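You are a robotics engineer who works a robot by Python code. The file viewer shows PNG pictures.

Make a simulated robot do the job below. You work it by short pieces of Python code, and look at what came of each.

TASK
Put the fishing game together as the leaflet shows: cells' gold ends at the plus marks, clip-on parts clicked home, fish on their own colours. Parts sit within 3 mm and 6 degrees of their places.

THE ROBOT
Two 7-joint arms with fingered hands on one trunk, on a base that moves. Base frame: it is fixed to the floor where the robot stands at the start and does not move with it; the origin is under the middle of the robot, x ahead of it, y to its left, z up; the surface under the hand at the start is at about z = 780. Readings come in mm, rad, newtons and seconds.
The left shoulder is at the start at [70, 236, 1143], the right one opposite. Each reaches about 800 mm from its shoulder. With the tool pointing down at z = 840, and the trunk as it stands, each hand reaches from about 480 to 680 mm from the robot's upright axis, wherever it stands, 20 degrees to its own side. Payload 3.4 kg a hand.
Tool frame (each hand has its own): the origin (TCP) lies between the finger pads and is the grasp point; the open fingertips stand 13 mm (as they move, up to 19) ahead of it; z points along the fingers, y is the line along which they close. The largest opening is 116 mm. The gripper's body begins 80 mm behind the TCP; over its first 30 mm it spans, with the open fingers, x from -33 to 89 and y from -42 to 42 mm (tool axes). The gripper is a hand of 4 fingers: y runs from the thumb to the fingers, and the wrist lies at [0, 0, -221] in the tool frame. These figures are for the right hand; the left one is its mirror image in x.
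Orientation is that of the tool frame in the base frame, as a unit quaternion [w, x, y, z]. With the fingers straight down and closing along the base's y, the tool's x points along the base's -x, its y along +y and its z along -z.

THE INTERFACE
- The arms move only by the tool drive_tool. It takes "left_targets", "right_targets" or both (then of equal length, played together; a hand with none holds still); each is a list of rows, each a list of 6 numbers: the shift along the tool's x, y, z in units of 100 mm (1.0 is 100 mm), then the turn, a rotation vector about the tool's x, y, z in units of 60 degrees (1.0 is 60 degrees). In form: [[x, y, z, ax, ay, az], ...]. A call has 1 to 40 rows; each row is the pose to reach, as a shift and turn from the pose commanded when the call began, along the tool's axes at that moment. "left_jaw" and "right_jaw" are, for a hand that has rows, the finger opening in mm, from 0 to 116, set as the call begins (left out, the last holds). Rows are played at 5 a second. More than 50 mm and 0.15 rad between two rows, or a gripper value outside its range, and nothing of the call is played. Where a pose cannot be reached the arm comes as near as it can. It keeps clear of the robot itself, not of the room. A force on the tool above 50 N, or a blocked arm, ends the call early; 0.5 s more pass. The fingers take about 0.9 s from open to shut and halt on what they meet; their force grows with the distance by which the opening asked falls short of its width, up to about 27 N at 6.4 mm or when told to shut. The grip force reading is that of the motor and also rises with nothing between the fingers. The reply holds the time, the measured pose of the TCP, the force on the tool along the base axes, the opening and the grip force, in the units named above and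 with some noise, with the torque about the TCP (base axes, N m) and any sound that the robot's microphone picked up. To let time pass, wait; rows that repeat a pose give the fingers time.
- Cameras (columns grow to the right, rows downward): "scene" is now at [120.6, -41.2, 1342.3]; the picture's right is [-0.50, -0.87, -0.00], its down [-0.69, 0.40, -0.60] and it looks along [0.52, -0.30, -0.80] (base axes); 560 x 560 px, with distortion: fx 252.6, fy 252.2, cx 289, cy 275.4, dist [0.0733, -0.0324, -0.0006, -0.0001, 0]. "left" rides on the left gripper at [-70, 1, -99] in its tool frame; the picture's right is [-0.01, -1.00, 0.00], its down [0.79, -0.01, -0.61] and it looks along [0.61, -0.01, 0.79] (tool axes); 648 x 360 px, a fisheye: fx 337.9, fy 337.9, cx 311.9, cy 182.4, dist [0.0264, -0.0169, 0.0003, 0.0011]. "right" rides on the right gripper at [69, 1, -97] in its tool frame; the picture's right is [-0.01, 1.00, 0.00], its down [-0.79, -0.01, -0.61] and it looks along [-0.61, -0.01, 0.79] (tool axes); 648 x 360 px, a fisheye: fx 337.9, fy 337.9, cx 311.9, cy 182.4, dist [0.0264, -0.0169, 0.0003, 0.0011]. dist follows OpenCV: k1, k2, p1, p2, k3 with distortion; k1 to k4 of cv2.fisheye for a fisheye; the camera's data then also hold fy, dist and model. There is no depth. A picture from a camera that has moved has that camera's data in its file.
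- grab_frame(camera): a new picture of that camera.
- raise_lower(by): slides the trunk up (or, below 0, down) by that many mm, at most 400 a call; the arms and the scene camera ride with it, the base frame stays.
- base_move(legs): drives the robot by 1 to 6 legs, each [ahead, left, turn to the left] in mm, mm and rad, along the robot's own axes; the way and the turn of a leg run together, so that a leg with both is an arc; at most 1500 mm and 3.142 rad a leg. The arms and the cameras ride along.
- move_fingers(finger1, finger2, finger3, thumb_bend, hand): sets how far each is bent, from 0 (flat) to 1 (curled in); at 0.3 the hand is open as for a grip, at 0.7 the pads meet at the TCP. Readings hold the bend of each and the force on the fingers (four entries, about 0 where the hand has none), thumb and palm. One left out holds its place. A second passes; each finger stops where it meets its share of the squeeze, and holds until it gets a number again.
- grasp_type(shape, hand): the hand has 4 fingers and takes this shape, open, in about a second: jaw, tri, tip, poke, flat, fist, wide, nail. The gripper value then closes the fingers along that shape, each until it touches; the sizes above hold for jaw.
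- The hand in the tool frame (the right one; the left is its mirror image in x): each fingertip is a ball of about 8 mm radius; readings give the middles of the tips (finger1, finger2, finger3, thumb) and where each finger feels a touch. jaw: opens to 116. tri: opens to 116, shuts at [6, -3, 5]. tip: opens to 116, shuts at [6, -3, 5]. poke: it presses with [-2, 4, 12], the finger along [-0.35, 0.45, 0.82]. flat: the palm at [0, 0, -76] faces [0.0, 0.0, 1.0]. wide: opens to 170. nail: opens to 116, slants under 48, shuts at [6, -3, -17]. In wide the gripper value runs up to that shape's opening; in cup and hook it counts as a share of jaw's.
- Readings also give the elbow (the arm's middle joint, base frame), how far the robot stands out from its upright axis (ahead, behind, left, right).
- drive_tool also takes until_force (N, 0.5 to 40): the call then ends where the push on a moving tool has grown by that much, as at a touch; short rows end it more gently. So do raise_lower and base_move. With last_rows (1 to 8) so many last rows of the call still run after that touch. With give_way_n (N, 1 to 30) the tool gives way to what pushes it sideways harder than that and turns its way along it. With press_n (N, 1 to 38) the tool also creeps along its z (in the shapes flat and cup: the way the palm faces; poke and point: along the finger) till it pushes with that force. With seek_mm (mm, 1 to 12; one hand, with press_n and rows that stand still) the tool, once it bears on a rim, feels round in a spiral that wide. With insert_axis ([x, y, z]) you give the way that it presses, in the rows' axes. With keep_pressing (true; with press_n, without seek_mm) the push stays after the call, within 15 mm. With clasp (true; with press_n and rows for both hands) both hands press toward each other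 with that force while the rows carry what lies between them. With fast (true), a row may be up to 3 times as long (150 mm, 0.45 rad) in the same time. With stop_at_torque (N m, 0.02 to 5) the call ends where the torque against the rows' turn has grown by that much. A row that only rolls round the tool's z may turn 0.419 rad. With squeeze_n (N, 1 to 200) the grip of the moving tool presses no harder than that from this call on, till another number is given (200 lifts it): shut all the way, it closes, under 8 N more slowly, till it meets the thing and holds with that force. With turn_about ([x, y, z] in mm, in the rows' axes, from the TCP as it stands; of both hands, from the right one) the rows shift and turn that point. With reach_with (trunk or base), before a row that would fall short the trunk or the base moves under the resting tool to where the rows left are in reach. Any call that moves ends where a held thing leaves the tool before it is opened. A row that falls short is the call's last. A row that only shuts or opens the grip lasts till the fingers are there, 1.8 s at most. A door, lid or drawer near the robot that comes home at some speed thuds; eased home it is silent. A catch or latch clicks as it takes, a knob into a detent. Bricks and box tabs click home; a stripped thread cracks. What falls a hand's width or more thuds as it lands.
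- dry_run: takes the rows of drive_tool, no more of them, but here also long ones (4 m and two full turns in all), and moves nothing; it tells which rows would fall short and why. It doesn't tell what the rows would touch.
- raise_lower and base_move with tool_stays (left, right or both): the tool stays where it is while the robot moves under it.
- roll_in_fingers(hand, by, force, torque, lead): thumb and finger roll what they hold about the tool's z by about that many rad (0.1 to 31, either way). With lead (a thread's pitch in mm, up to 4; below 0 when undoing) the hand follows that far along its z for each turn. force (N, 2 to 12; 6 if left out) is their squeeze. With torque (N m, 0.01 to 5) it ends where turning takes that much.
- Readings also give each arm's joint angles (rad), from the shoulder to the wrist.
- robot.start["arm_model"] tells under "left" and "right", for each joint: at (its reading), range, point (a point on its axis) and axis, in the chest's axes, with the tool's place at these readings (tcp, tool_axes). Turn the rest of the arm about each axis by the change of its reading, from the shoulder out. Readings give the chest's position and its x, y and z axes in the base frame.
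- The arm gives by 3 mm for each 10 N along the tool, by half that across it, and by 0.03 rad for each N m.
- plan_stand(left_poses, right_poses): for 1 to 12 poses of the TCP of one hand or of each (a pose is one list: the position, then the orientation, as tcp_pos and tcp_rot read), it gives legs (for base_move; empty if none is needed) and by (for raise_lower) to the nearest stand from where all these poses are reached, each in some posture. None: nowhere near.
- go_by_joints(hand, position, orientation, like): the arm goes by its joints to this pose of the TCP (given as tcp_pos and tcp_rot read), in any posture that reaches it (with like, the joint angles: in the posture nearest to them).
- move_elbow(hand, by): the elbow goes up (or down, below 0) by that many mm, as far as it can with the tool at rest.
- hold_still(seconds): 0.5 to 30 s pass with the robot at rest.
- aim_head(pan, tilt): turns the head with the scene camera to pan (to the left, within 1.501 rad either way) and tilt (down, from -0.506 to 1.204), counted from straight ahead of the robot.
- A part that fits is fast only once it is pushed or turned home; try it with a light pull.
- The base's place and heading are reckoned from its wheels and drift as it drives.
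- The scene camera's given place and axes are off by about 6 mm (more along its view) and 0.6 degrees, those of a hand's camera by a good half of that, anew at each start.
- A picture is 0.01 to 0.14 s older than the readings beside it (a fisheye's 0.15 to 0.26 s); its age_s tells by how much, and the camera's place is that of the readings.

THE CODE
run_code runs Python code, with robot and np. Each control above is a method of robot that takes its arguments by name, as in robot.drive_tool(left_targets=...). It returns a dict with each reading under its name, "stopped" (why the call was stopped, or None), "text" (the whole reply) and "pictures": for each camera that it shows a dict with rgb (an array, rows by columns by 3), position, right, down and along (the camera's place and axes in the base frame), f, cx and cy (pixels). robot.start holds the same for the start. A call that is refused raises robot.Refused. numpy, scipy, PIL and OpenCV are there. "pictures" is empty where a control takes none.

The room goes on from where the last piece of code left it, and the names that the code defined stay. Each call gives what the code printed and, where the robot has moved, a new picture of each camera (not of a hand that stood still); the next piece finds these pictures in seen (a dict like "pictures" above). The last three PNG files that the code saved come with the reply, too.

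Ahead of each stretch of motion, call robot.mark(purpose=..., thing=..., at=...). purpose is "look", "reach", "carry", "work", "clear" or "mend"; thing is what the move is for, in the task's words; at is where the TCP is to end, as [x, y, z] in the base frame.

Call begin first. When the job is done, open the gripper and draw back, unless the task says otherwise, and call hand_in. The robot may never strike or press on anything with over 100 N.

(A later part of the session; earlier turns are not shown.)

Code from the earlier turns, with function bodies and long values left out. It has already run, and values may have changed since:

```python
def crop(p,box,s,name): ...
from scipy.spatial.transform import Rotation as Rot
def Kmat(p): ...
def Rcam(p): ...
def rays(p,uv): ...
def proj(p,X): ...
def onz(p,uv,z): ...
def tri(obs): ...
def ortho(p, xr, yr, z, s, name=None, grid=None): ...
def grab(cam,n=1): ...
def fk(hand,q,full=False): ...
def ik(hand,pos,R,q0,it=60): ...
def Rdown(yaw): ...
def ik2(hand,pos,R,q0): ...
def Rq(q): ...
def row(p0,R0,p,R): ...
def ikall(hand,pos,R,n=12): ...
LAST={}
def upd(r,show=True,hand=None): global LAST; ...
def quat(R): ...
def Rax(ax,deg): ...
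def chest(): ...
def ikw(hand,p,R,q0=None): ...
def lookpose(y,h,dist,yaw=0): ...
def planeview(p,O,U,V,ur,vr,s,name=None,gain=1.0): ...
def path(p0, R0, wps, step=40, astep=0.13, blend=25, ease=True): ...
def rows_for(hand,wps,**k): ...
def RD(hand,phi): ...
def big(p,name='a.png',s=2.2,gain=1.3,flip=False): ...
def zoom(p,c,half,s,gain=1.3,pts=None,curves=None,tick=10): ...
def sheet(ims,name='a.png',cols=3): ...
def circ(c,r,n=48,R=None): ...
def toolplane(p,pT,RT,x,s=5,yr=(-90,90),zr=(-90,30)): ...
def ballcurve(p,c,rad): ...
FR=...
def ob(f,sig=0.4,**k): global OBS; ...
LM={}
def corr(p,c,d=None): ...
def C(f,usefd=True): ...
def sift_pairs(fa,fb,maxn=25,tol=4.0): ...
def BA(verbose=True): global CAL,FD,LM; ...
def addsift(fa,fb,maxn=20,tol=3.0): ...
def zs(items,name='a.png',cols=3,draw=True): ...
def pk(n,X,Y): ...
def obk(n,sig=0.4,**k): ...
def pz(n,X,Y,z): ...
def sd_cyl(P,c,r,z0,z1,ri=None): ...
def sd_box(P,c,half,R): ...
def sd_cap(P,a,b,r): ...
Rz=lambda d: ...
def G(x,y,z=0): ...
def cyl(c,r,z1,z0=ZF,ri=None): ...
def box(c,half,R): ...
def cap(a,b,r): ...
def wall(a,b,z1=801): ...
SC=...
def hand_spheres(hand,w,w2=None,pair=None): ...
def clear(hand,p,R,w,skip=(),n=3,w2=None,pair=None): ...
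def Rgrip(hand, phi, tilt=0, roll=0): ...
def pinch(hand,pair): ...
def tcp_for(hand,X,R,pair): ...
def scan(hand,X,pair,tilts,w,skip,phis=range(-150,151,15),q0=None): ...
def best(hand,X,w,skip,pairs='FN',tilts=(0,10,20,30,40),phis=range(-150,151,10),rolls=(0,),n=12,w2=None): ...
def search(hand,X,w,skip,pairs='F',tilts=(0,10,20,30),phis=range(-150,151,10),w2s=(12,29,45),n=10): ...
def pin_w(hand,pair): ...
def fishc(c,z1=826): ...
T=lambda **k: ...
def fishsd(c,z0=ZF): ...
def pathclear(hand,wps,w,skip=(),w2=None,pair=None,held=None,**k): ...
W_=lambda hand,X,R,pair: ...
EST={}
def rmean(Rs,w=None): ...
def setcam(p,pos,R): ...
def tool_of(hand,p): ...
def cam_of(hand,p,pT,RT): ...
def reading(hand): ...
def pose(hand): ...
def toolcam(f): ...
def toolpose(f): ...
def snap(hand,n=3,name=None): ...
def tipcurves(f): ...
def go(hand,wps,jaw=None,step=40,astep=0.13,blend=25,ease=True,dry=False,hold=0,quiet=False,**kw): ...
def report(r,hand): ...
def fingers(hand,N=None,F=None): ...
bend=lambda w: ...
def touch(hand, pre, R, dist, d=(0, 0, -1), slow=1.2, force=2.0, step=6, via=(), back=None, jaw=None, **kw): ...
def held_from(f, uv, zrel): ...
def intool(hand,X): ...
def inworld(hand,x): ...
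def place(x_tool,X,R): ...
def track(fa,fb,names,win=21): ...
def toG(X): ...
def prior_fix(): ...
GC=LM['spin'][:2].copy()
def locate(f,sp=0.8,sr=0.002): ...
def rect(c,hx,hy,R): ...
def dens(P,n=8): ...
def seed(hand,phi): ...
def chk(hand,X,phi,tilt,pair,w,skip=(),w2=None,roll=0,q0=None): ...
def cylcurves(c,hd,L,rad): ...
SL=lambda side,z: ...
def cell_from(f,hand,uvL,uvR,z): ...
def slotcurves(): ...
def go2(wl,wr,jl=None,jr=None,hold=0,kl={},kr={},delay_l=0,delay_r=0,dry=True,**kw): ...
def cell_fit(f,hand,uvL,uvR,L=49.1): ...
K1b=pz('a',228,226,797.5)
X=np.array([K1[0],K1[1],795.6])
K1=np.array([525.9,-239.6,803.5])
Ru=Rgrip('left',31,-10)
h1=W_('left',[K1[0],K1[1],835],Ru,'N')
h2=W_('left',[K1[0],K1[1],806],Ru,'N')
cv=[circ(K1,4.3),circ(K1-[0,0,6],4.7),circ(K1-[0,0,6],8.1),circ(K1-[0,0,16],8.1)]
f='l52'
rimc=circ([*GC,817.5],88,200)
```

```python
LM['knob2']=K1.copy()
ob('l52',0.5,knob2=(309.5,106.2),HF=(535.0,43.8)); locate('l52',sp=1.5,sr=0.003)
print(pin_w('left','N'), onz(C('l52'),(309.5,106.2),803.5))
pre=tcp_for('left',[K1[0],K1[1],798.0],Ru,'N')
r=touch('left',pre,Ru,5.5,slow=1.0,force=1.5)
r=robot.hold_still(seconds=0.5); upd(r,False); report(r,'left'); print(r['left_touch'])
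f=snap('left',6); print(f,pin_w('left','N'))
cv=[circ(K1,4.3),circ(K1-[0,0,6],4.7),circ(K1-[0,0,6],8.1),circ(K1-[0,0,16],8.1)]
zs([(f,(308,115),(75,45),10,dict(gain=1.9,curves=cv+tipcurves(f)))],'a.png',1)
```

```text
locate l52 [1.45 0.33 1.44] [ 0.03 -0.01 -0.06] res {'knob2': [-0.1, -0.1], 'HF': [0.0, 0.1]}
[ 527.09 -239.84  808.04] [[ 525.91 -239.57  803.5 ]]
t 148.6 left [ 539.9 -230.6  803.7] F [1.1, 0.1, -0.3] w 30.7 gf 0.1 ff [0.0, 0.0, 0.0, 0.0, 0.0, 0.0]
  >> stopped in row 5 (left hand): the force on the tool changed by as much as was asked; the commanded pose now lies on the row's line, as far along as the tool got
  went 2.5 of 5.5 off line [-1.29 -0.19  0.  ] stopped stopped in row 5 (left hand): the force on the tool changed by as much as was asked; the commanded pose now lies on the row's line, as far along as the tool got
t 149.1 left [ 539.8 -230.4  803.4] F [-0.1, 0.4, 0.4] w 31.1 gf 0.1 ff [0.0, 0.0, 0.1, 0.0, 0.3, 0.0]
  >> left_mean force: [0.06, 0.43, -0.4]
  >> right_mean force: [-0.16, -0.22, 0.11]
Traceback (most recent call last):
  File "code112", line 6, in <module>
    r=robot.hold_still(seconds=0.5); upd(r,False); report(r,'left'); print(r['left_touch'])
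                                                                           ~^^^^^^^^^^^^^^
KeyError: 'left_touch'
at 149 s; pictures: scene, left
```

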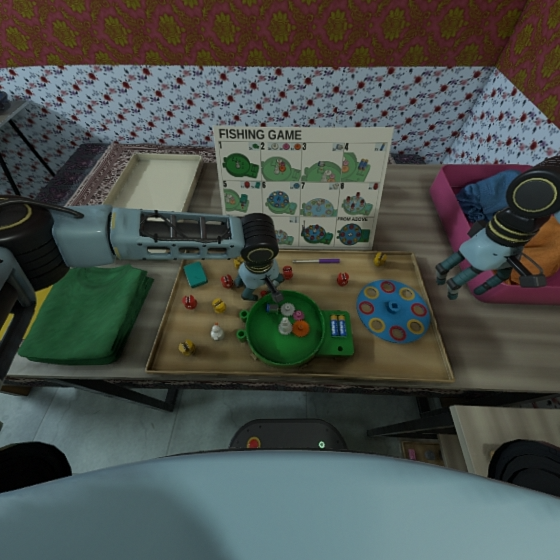

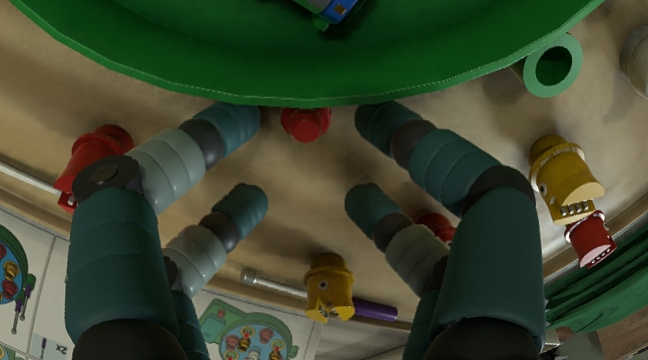

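```python
f=snap('left',6); print(f,pin_w('left','N'),LAST['left_fingertips'])
cv=[circ(K1,4.3),circ(K1-[0,0,6],4.7),circ(K1-[0,0,6],8.1),circ(K1-[0,0,16],8.1)]
zs([(f,(308,115),(85,40),10,dict(gain=1.9,curves=cv+tipcurves(f))),(f,LM['HF'],(85,40),10,dict(gain=1.4,curves=[circ(LM['HF'],6.3),circ(LM['HF'],10.3)]))],'a.png',1)
```

```text
l53 [ 525.24 -239.86  795.95] [[-19.3, 22.2, 4.0], [18.7, 22.7, 4.1], [19.1, -23.9, 5.2], [-19.3, -22.9, 3.9]]
at 149 s; pictures: a.png
```

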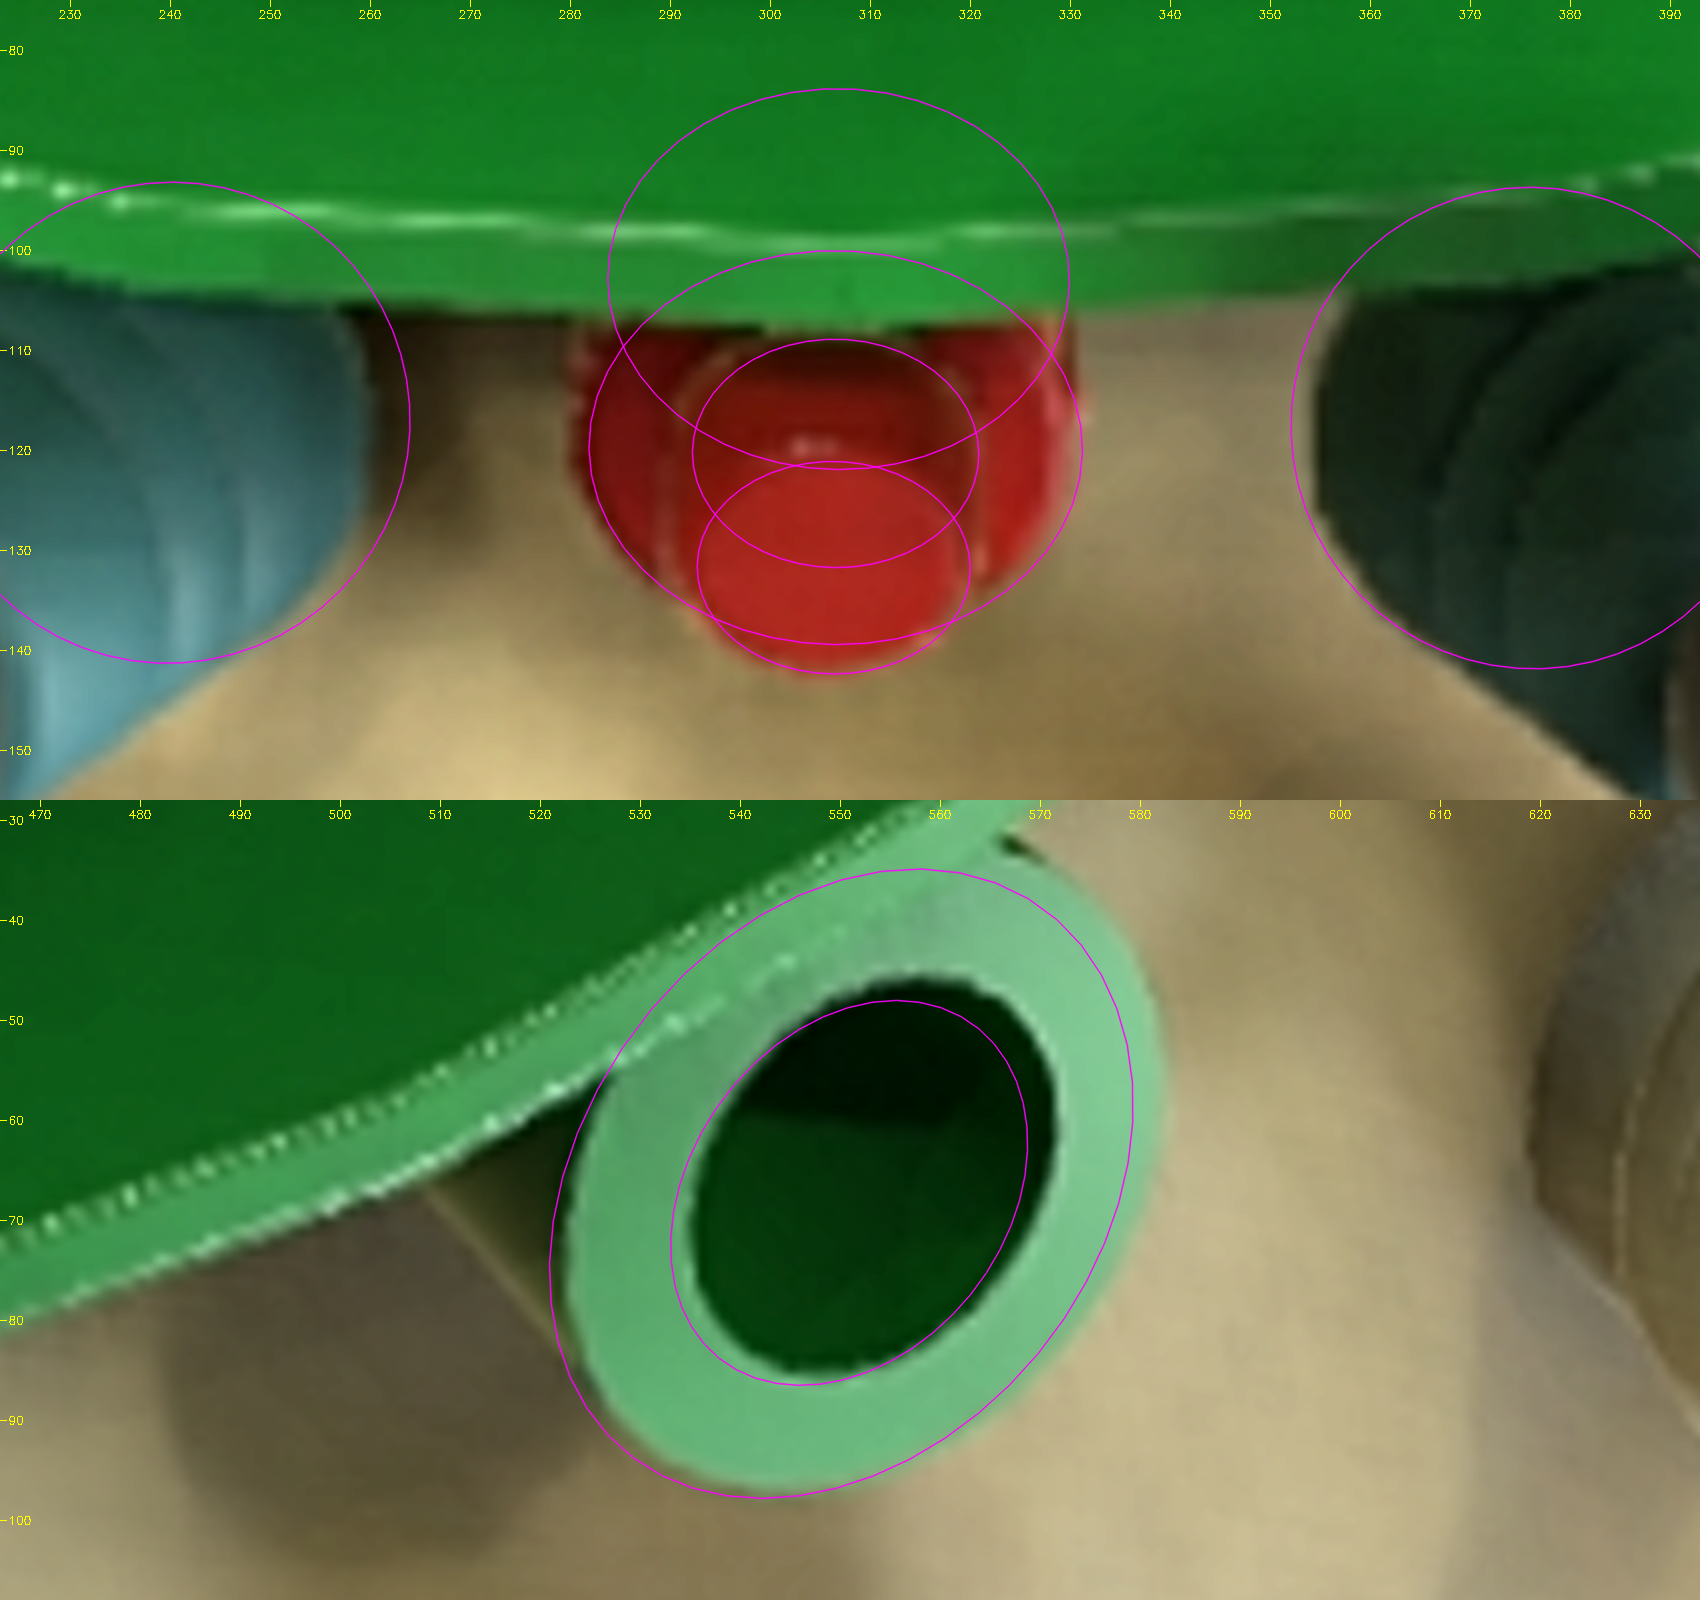

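```python
p0,R0=pose('left'); d=Rz(31)@np.array([-1.4,-0.5,0.1])
r=go('left',[(p0+d,R0)],ease=False)
r=fingers('left',N=0.725)
f=snap('left',6); print(f,pin_w('left','N'))
zs([(f,(308,120),(65,40),12,dict(gain=1.9,curves=tipcurves(f)))],'a.png',1)
```

```text
t 149.6 left [ 538.3 -231.4  803.9] F [-0.1, 0.6, 1.5] w 30.6 gf 0.1 ff [0.1, 0.0, 0.1, 0.0, 1.2, 0.0]
  >> left_touch: [-, -, -, [-23.3, -24.7, 13.8]]
  rows 1 err [-1.29  0.42 -0.38] [ 0.13 -0.06 -0.01] q [1.463, 0.41, -1.85, 1.707, 1.246, -1.325, 0.356]
t 150.7 left [ 538.8 -232.8  805.1] F [1.0, -1.5, 3.8] w 12.8 gf 6.3 ff [7.9, 0.1, 0.0, 0.0, 3.3, 0.0]
  >> left_mean force: [0.48, -1.04, 3.6]
  >> left_touch: [[-20.9, 15.8, 12.7], -, -, [-17.8, -4.2, 7.0]]
  >> right_mean force: [0.21, -0.07, -0.01]
  tips [[-19.3, 16.5, 5.9], [18.7, 22.7, 4.1], [19.1, -23.9, 5.2], [-17.2, -11.1, 4.2]] [0.63, 0.6, 0.6, 0.69]
l54 [ 523.94 -241.31  796.07]
at 151 s; pictures: scene, left, a.png
```

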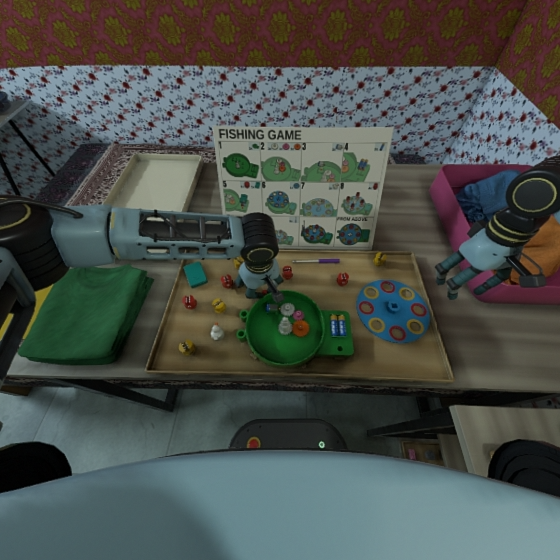

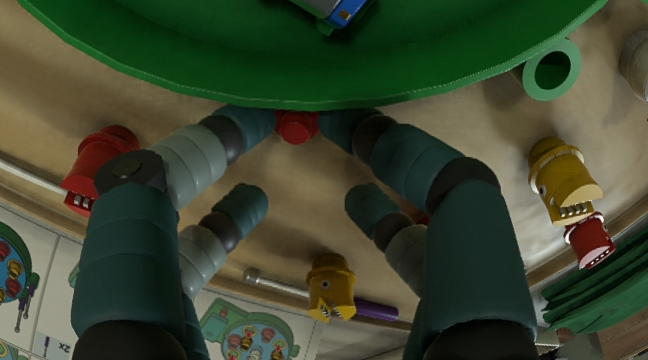

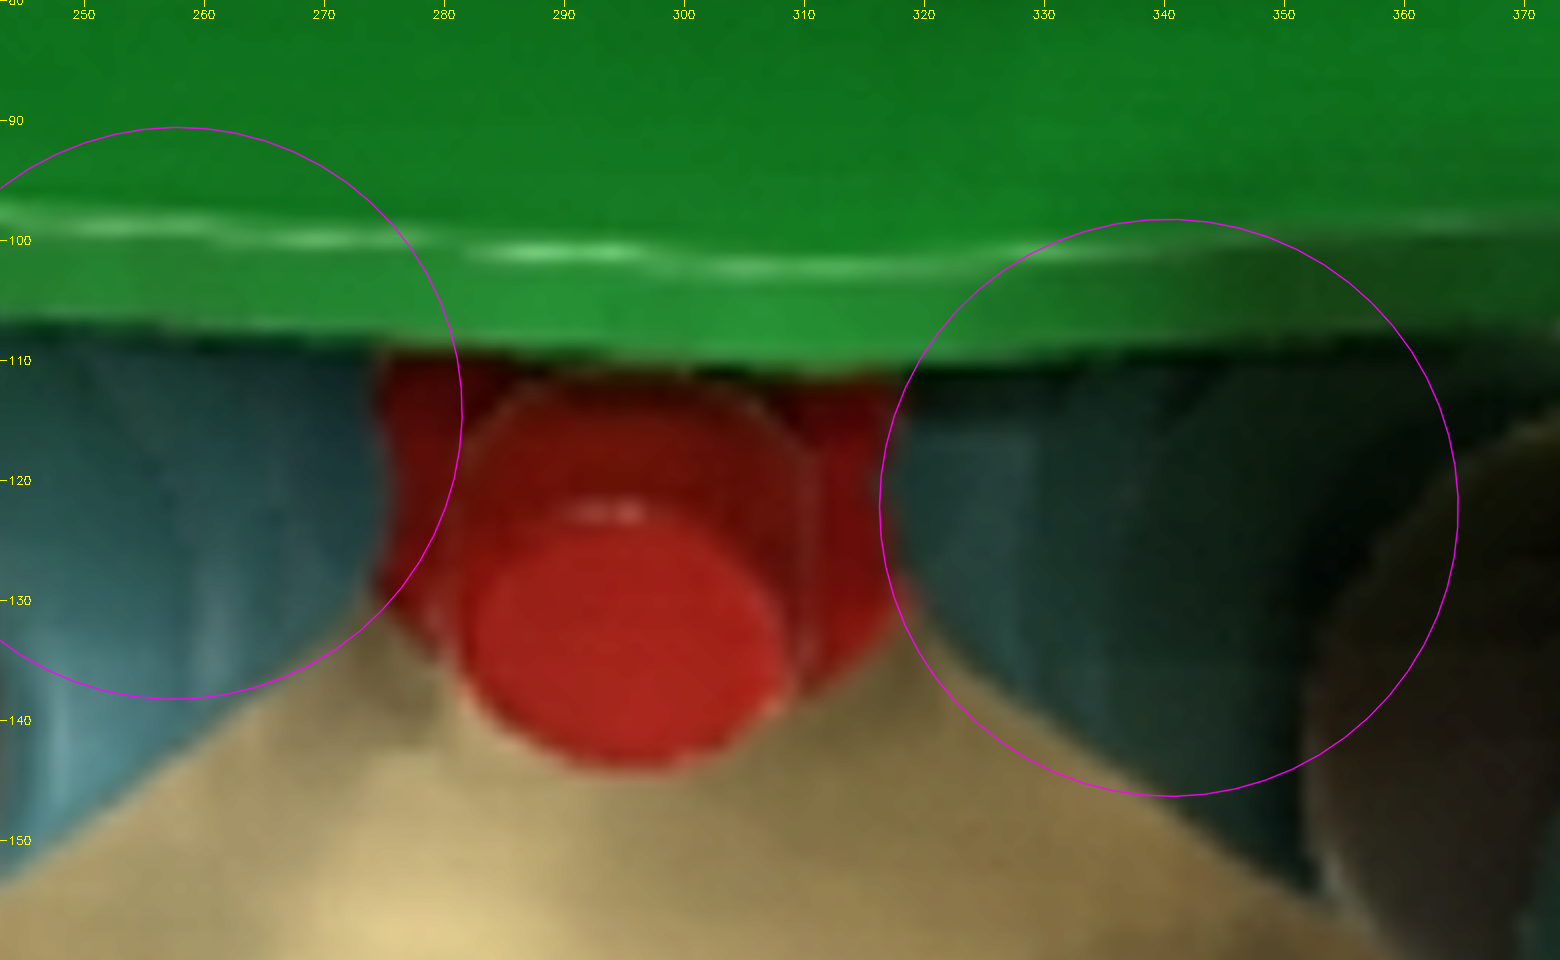

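```python
p0,R0=pose('left')
rows=[[float(v) for v in row(p0,R0,p0+[0,0,z],R0)] for z in (0.7,1.5,3,5,5,5)]
r=robot.drive_tool(left_targets=rows); upd(r,False); report(r,'left'); EST['left']=(p0+[0,0,4.3],R0); print(r['left_fingertips'],r['left_bend'])
f=snap('left',6); print(f,pin_w('left','N'))
zs([(f,(308,120),(65,40),12,dict(gain=1.9,curves=tipcurves(f)))],'a.png',1)
```

```text
t 152.3 left [ 537.2 -232.2  808.9] F [-0.6, 0.1, -0.1] w 12.9 gf 4.7 ff [4.3, 0.1, 0.0, 0.1, 4.5, 0.0]
  >> left_mean force: [0.08, 0.08, -0.08]
  >> left_touch: [[-19.0, 9.7, 7.1], -, -, [-18.0, -5.3, 5.9]]
  >> right_mean force: [0.01, 0.07, -0.2]
[[-19.4, 15.7, 7.3], [18.7, 22.7, 4.1], [19.1, -23.9, 5.2], [-17.9, -10.9, 5.7]] [0.64, 0.6, 0.6, 0.69]
l55 [ 523.13 -241.66  800.44]
at 152 s; pictures: scene, left, a.png
```

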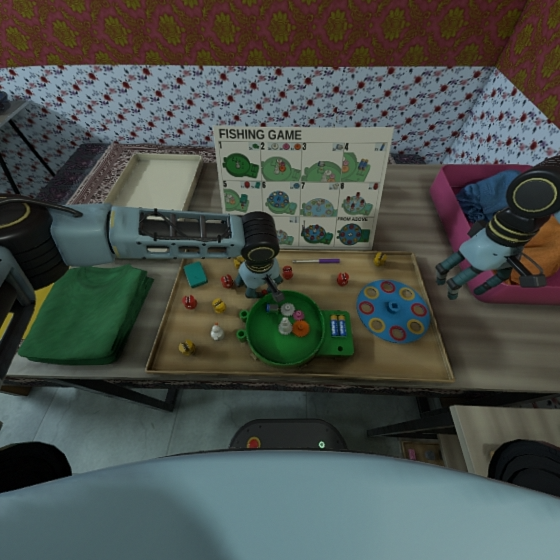

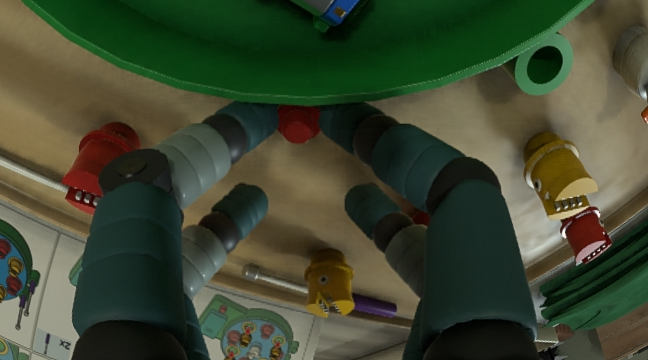

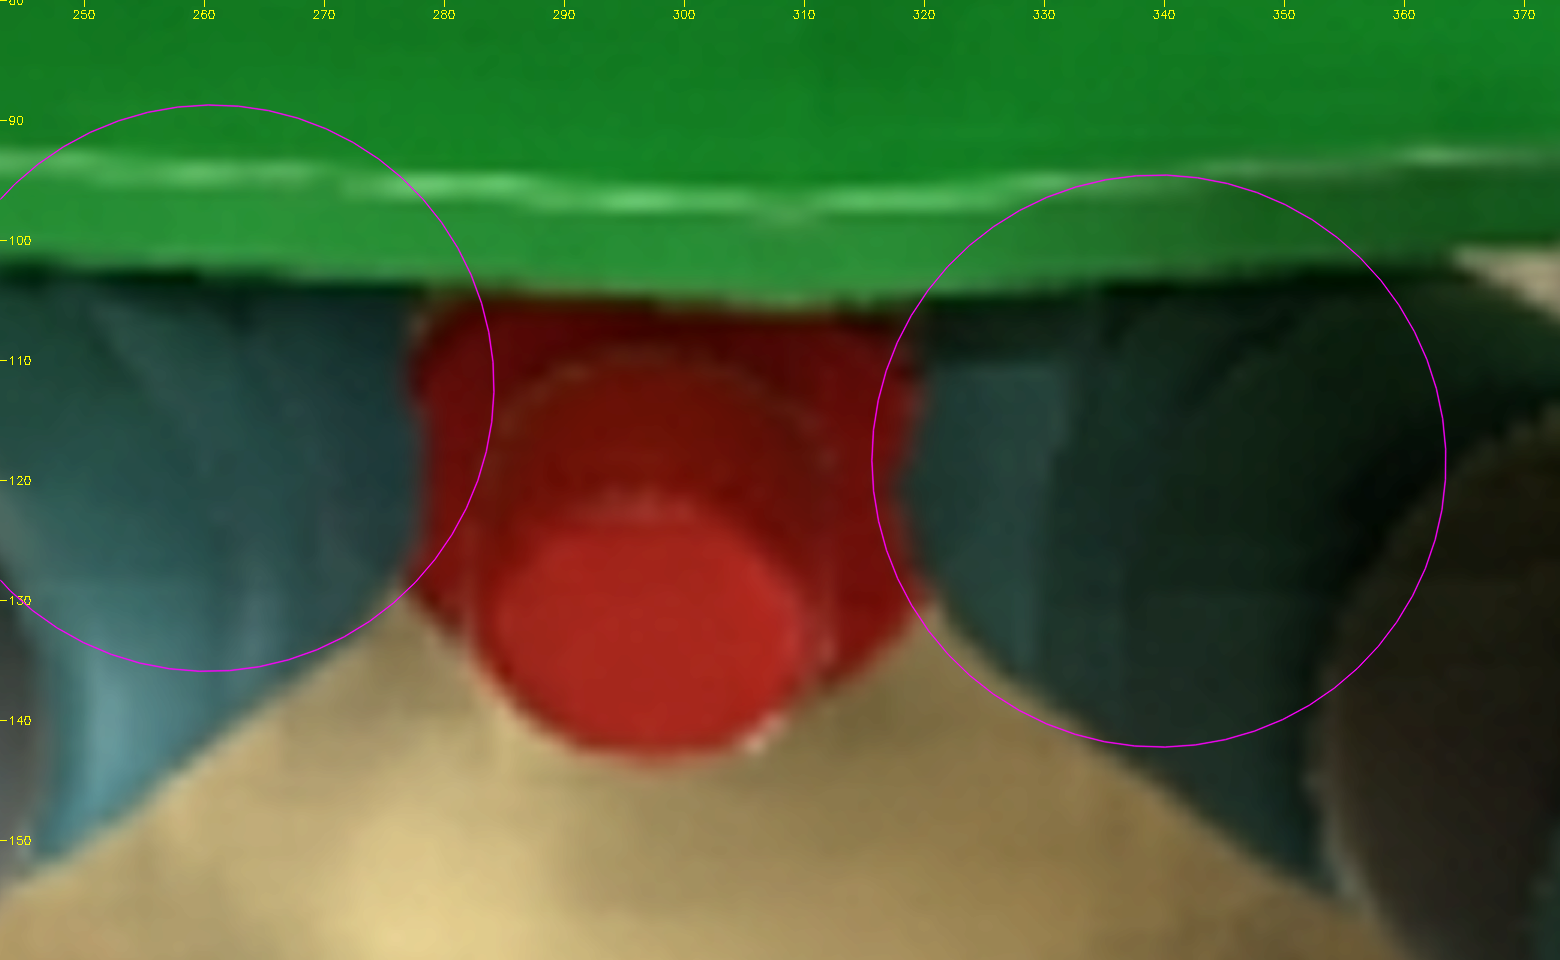

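```python
r=robot.hold_still(seconds=1.5); upd(r,False); report(r,'left'); print(r['left_fingertips'],r['left_bend'])
f=snap('left',6); print(f,pin_w('left','N'))
zs([('l55',(300,122),(35,30),14,dict(gain=2.2)),(f,(300,122),(35,30),14,dict(gain=2.2))],'a.png',2)
print(robot.start['arm_model']['right']['range'])
```

```text
t 153.8 left [ 537.2 -231.8  809.2] F [-0.1, -0.2, -0.9] w 12.9 gf 5.1 ff [4.4, 0.1, 0.0, 0.0, 4.5, 0.0]
  >> left_mean force: [0.13, 0.01, 0.04]
  >> left_touch: [[-19.4, 9.8, 6.7], -, -, [-17.6, -5.8, 5.4]]
  >> right_mean force: [0.09, 0.11, 0.17]
[[-19.4, 15.7, 7.3], [18.7, 22.7, 4.1], [19.1, -23.9, 5.2], [-17.9, -10.9, 5.7]] [0.64, 0.6, 0.6, 0.69]
l56 [ 522.59 -241.75  800.61]
[[-1.15192, 2.96706], [-0.40143, 2.56563], [-2.56563, 2.56563], [0.03491, 2.51327], [-2.86234, 2.86234], [-2.00713, 2.00713], [-3.00197, 3.00197]]
at 154 s; pictures: scene, a.png
```

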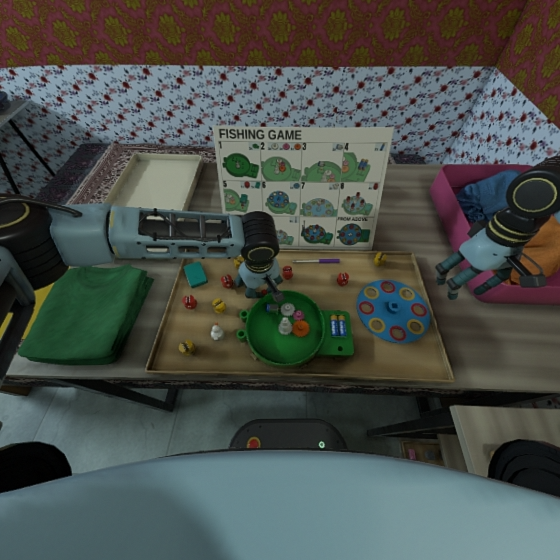

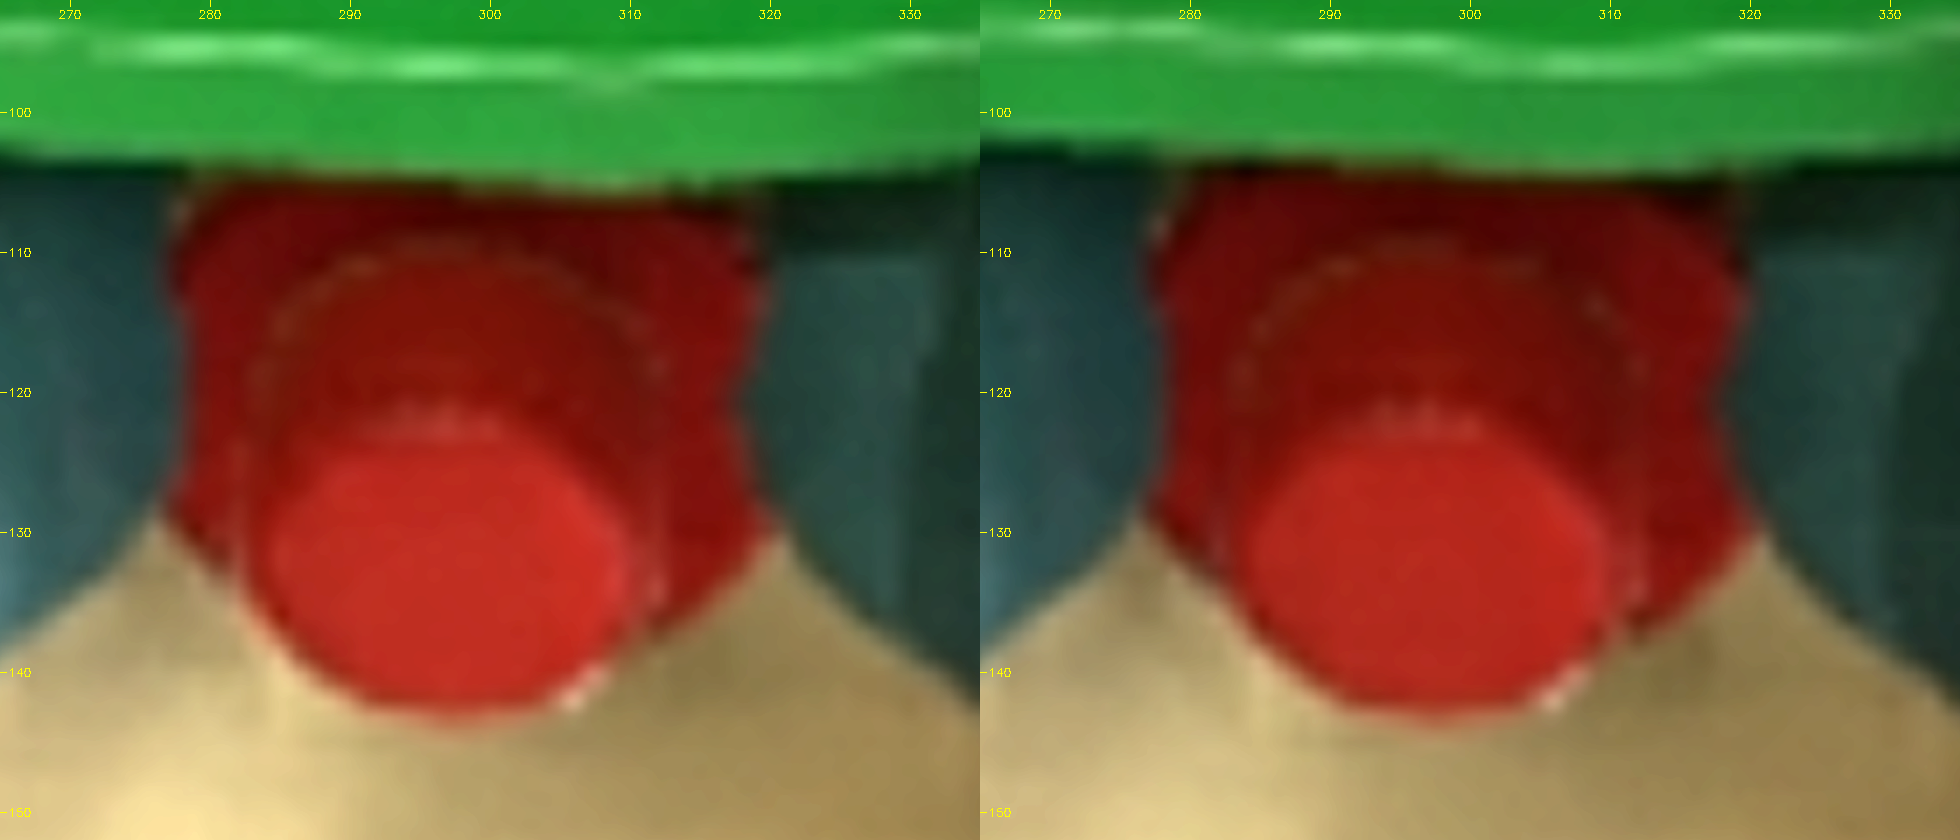

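```python
import time
p0,R0=pose('left'); aL=R0.T@np.array([0,0,1.])
cam=C('l56'); d=rays(cam,(296.8,132.7))[0]; o=cam['position']
bm=inworld('left',[-18.7,2.4,6.0]); t=((bm[2]+1.8+6)-o[2])/d[2]; stem=o+d*t
stL=intool('left',stem); topL=stL-18*aL; print('stem end',stL,'top',topL,'ballmid->axis',stem[:2]-bm[:2])
Rins=Rgrip('right',5,18); aR=Rins.T@np.array([0,0,-1.]); SB=5.0
topR=pinch('right','F')-SB*aR
def frame(a_t,y_w,a_w):
    y_t=np.array([0,1.,0]); y_t=y_t-a_t*(a_t@y_t); y_t/=np.linalg.norm(y_t)
    return np.stack([a_w,y_w,np.cross(a_w,y_w)],1)@np.stack([a_t,y_t,np.cross(a_t,y_t)],1).T
def ho(H,hd,el,tw,sg):
    a=Rz(hd)@Rax([0,1,0],-el)@np.array([1.,0,0]); u=Rz(hd)@np.array([0,1.,0]); v=np.cross(a,u)
    yL=u*np.cos(np.radians(tw))+v*np.sin(np.radians(tw)); yR=sg*np.cross(a,yL)
    RL=frame(aL,yL,a); RR=frame(aR,yR,a); H=np.array(H,float)
    return (H-RL@topL,RL),(H-RR@topR,RR),a
qL0=np.array(LAST['left_joint angles']); qR0=np.array(LAST['right_joint angles'])
pR0,RR0=reading('right'); res=[]; t0=time.time()
ang=lambda A,B:np.degrees(Rot.from_matrix(A.T@B).magnitude())
for H in ([470,-290,910],[520,-300,910],[420,-300,920]):
  for hd in (75,90,105):
    for el in (0,20):
      for tw in range(0,360,30):
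        for sg in (1,-1):
            L,Rr_,a=ho(H,hd,el,tw,sg)
            if ang(R0,L[1])>135 or ang(RR0,Rr_[1])>135: continue
            ql,e1,_,m1=ikw('left',*L,qL0)
            if e1>1 or _>0.02: continue
            qr,e2,_,m2=ikw('right',*Rr_,qR0)
            if e2>1 or _>0.02: continue
            cl=min(clear('left',*L,20,('button',),1)[0][0],clear('right',*Rr_,30,('button',),1)[0][0])
            res.append((abs(ql-qL0).sum()+2*abs(qr-qR0).sum(),min(m1,m2),cl,H,hd,el,tw,sg,ql,qr,ang(R0,L[1]),ang(RR0,Rr_[1])))
print(time.time()-t0,len(res))
for r_ in sorted([x for x in res if x[1]>0.2],key=lambda x:x[0])[:25]: print('%.1f mg %.2f cl %.0f'%r_[:3],*r_[3:8],r_[8],r_[9],'%.0f %.0f'%r_[10:])
```

```text
stem end [-16.29   3.16  -1.49] top [-19.43   3.13  16.23] ballmid->axis [ 1.3  -0.09]
16.73948621749878 165
12.6 mg 0.48 cl 33 [520, -300, 910] 75 0 240 1 [ 0.64  0.45 -0.75  1.24  2.21 -1.52  1.01] [ 1.    1.01 -1.6   2.03  0.24  0.05 -1.32] 128 113
13.2 mg 0.38 cl 20 [470, -290, 910] 75 0 90 -1 [ 0.26  0.57 -0.55  1.64  2.18 -1.16 -1.57] [ 1.37  1.   -2.03  2.14  0.85  0.14 -1.33] 99 97
13.4 mg 0.22 cl 28 [420, -300, 920] 105 0 150 -1 [ 0.84  1.19 -1.68  2.29  1.06  0.22  0.8 ] [ 0.54  0.67 -0.88  1.69  2.24 -1.38 -2.05] 98 93
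13.4 mg 0.51 cl 22 [520, -300, 910] 90 0 210 -1 [ 0.43  0.65 -0.71  1.63  2.15 -1.07  0.61] [ 0.42  0.34 -0.52  1.29  2.22 -1.49 -1.13] 119 99
13.5 mg 0.65 cl 18 [470, -290, 910] 75 0 210 -1 [ 0.5   0.65 -0.78  1.58  2.22 -1.32  0.54] [ 0.05  0.47 -0.46  1.77  2.18 -1.09 -1.13] 111 103
13.6 mg 0.59 cl 18 [520, -300, 910] 75 0 210 -1 [ 0.63  0.5  -0.77  1.31  2.18 -1.42  0.52] [ 0.19  0.4  -0.43  1.57  2.17 -1.19 -1.12] 111 103
13.6 mg 0.69 cl 35 [520, -300, 910] 75 0 180 -1 [ 0.59  0.53 -0.76  1.38  2.15 -1.32  0.02] [ 0.3   0.54 -0.59  1.62  2.18 -1.1  -1.55] 98 90
13.6 mg 0.67 cl 19 [470, -290, 910] 75 0 180 -1 [ 0.46  0.69 -0.77  1.63  2.2  -1.21  0.03] [ 0.18  0.64 -0.62  1.82  2.18 -0.98 -1.56] 98 90
13.7 mg 0.57 cl 35 [520, -300, 910] 90 0 180 -1 [ 0.41  0.68 -0.73  1.68  2.13 -0.95  0.12] [ 0.51  0.44 -0.66  1.33  2.21 -1.44 -1.6 ] 104 90
13.7 mg 0.63 cl 25 [470, -290, 910] 90 0 210 -1 [ 0.3   0.79 -0.71  1.84  2.2  -0.97  0.59] [ 0.27  0.43 -0.55  1.53  2.23 -1.38 -1.11] 119 99
13.8 mg 0.54 cl 29 [420, -300, 920] 75 0 210 -1 [ 0.41  0.78 -0.82  1.82  2.24 -1.17  0.57] [-0.12  0.59 -0.43  1.97  2.21 -1.03 -1.15] 111 103
13.8 mg 0.32 cl 17 [470, -290, 910] 75 0 240 1 [ 0.5   0.6  -0.75  1.51  2.24 -1.42  1.04] [ 0.8   1.06 -1.48  2.2  -0.12 -0.06 -1.07] 128 113
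14.0 mg 0.63 cl 24 [470, -290, 910] 90 0 180 -1 [ 0.27  0.83 -0.72  1.89  2.17 -0.86  0.09] [ 0.38  0.55 -0.69  1.58  2.23 -1.3  -1.58] 104 90
14.1 mg 0.46 cl 29 [420, -300, 920] 90 0 210 -1 [ 0.22  0.92 -0.76  2.05  2.22 -0.82  0.59] [ 0.12  0.56 -0.54  1.77  2.27 -1.29 -1.11] 119 99
14.1 mg 0.26 cl -13 [420, -300, 920] 90 20 60 -1 [ 1.47  1.12 -2.08  2.25  0.33  0.23  0.17] [ 0.97  1.02 -1.83  2.    0.52  0.62 -1.74] 90 131
14.2 mg 0.45 cl 12 [520, -300, 910] 105 0 120 -1 [ 1.06  0.99 -1.77  1.95  0.94  0.36  0.6 ] [ 0.68  0.44 -0.76  1.29  2.04 -1.51 -2.55] 91 102
14.2 mg 0.59 cl -14 [470, -290, 910] 75 20 90 -1 [ 0.67  0.88 -1.    1.85  2.16 -0.87 -1.37] [ 0.97  0.94 -1.8   1.92  0.7   0.54 -1.37] 82 112
14.2 mg 0.46 cl -8 [470, -290, 910] 90 20 60 -1 [ 1.48  1.04 -2.06  2.05  0.26  0.36  0.3 ] [ 1.01  0.89 -1.8   1.8   0.5   0.67 -1.63] 90 131
14.2 mg 0.42 cl 30 [420, -300, 920] 90 0 180 -1 [ 0.2   0.96 -0.77  2.09  2.19 -0.71  0.09] [ 0.27  0.71 -0.71  1.82  2.29 -1.2  -1.59] 104 90
14.3 mg 0.59 cl 18 [470, -290, 910] 75 0 150 -1 [ 0.4   0.69 -0.72  1.66  2.19 -1.13 -0.49] [ 0.31  0.79 -0.79  1.92  2.15 -0.8  -1.95] 91 85
14.3 mg 0.48 cl 30 [420, -300, 920] 75 0 180 -1 [ 0.39  0.81 -0.82  1.87  2.22 -1.06  0.06] [ 0.03  0.78 -0.59  2.03  2.22 -0.9  -1.59] 98 90
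14.3 mg 0.40 cl 28 [470, -290, 910] 105 0 120 -1 [ 0.83  1.11 -1.61  2.11  0.89  0.32  0.52] [ 0.57  0.56 -0.79  1.56  2.05 -1.38 -2.48] 91 102
14.3 mg 0.72 cl 29 [520, -300, 910] 75 0 150 -1 [ 0.53  0.53 -0.71  1.42  2.14 -1.24 -0.49] [ 0.4   0.68 -0.73  1.72  2.14 -0.94 -1.95] 91 85
14.4 mg 0.27 cl 29 [420, -300, 920] 105 0 210 -1 [ 0.02  1.01 -0.72  2.24  2.13 -0.45  0.62] [ 0.35  0.49 -0.67  1.54  2.33 -1.55 -1.1 ] 128 97
14.4 mg 0.23 cl 29 [420, -300, 920] 105 0 180 -1 [ 0.02  1.04 -0.76  2.28  2.05 -0.32  0.17] [ 0.48  0.59 -0.81  1.59  2.31 -1.49 -1.6 ] 111 91
at 154 s; pictures: none, as the robot has not moved
```

```python
EST['right']=reading('right')
HO=np.array([515,-300,912.]); Lh,Rh,aw=ho(HO,78,0,180,-1)
p0,R0=pose('left')
wl=[(p0+[3,2,45],R0),(0.5*(p0+Lh[0])+[5,10,40],rmean([R0,Lh[1]],[.6,.4])),Lh]
Rpre=(Rh[0]-aw*35,Rh[1]); pR0,RR0=pose('right')
wr=[(Rpre[0]-aw*70+[0,0,8],rmean([RR0,Rh[1]],[.2,.8])),Rpre]
print(pathclear('left',wl,14,skip=('button','floor'),w2=30,pair='N')); print(pathclear('right',wr,39))
c,A=chest()
for h,w,q in (('left',wl,qL0),('right',wr,qR0)):
    pp,RRr=pose(h)
    for p_,R_ in path(pp,RRr,w): q,e,_,m=ikw(h,p_,R_,q)
    T_,RT_,pts,axs=fk(h,q,True); print(h,q,m,(c+pts@A.T)[3:].round())
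rl=rows_for('left',wl); rr=rows_for('right',wr); print(len(rl),len(rr))
n=max(len(rl),len(rr)); rl+=[rl[-1]]*(n-len(rl)); rr+=[rr[-1]]*(n-len(rr))
print(robot.dry_run(left_targets=rl,right_targets=rr)['text'])
```

```text
[(7.2, 'rim', 'midN', [538.0, -232.0, 816.0]), (17.3, 'pfloor', 'tipN', [538.0, -232.0, 816.0]), (22.7, 'cFL', 'tipN', [538.0, -232.0, 816.0]), (24.2, 'motor', 'tipN', [538.0, -232.0, 816.0])]
[(35.1, 'rim', 'proxN', [490.0, -336.0, 912.0]), (39.6, 'bin', 'proxF', [480.0, -648.0, 905.0]), (42.0, 'dhub', 'wrist', [490.0, -336.0, 912.0]), (46.0, 'cellL', 'proxN', [486.0, -355.0, 914.0])]
left [ 0.42  0.43 -0.51  1.48  1.94 -1.38  0.13] 0.628193209344482 [[ 277.   43.  931.]
 [ 373.   17.  916.]
 [ 561.  -67.  934.]
 [ 550. -120.  925.]]
right [ 0.17  0.39 -0.28  1.63  1.97 -1.4  -1.46] 0.6046323306373211 [[ 217. -628.  905.]
 [ 316. -612.  890.]
 [ 514. -557.  912.]
 [ 508. -502.  912.]]
16 14
every row is in reach
left fingertips at the last pose, as now bent (base frame): [[530.0, -293.0, 913.0], [539.0, -285.0, 876.0], [494.0, -277.0, 876.0], [504.0, -287.0, 913.0]]
right fingertips at the last pose, as now bent (base frame): [[471.0, -334.0, 939.0], [509.0, -330.0, 942.0], [509.0, -330.0, 882.0], [471.0, -334.0, 885.0]]
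at 154 s; pictures: scene
```

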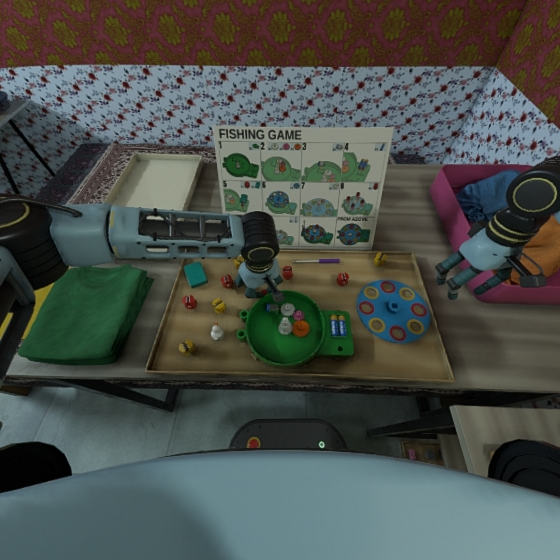

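```python
robot.mark(purpose='mend',thing='red knob (turn it over by passing it to the right hand)',at=[float(v) for v in Lh[0]])
r=go2(wl,wr,jr=30,hold=3,kl=dict(step=30,astep=0.115),kr=dict(astep=0.12),delay_r=1)
print(r['left_elbow'],r['right_elbow'])
fl=snap('left',4); fr=snap('right',4); print(fl,fr)
big(FR[fl][1],'a.png'); big(FR[fr][1],'b.png')
```

```text
t 159.1 left [ 516.8 -279.4  895. ] F [-0.8, -0.8, -1.0] w 12.8 gf 4.1 ff [4.3, 0.0, 0.0, 0.0, 4.4, 0.0]
  >> left_mean force: [-0.1, -0.25, 0.04]
  >> left_touch: [[-19.0, 9.7, 6.3], -, -, [-17.5, -4.9, 5.8]]
  >> right_mean force: [0.09, -0.04, 0.04]
  rows 21 err [ 0.87  1.   -0.7 ] q [0.831, 0.745, -1.213, 1.497, 2.543, -1.04, -0.138]
t 159.1 right [ 490.8 -335.8  911.1] F [0.3, -0.7, 0.0] w 30.9 gf 0.0 ff [0.0, 0.0, 0.0, 0.0, 0.1, 0.1]
  >> left_mean force: [-0.1, -0.25, 0.04]
  >> left_touch: [[-19.0, 9.7, 6.3], -, -, [-17.5, -4.9, 5.8]]
  >> right_mean force: [0.09, -0.04, 0.04]
  rows 21 err [ 0.41  0.5  -0.9 ] q [0.735, 0.895, -1.232, 1.635, 2.813, -0.977, -1.93]
[318.5, 105.6, 1013.1] [282.1, -731.5, 1017.8]
l57 r58
at 159 s; pictures: scene, right, left, a.png, b.png
```

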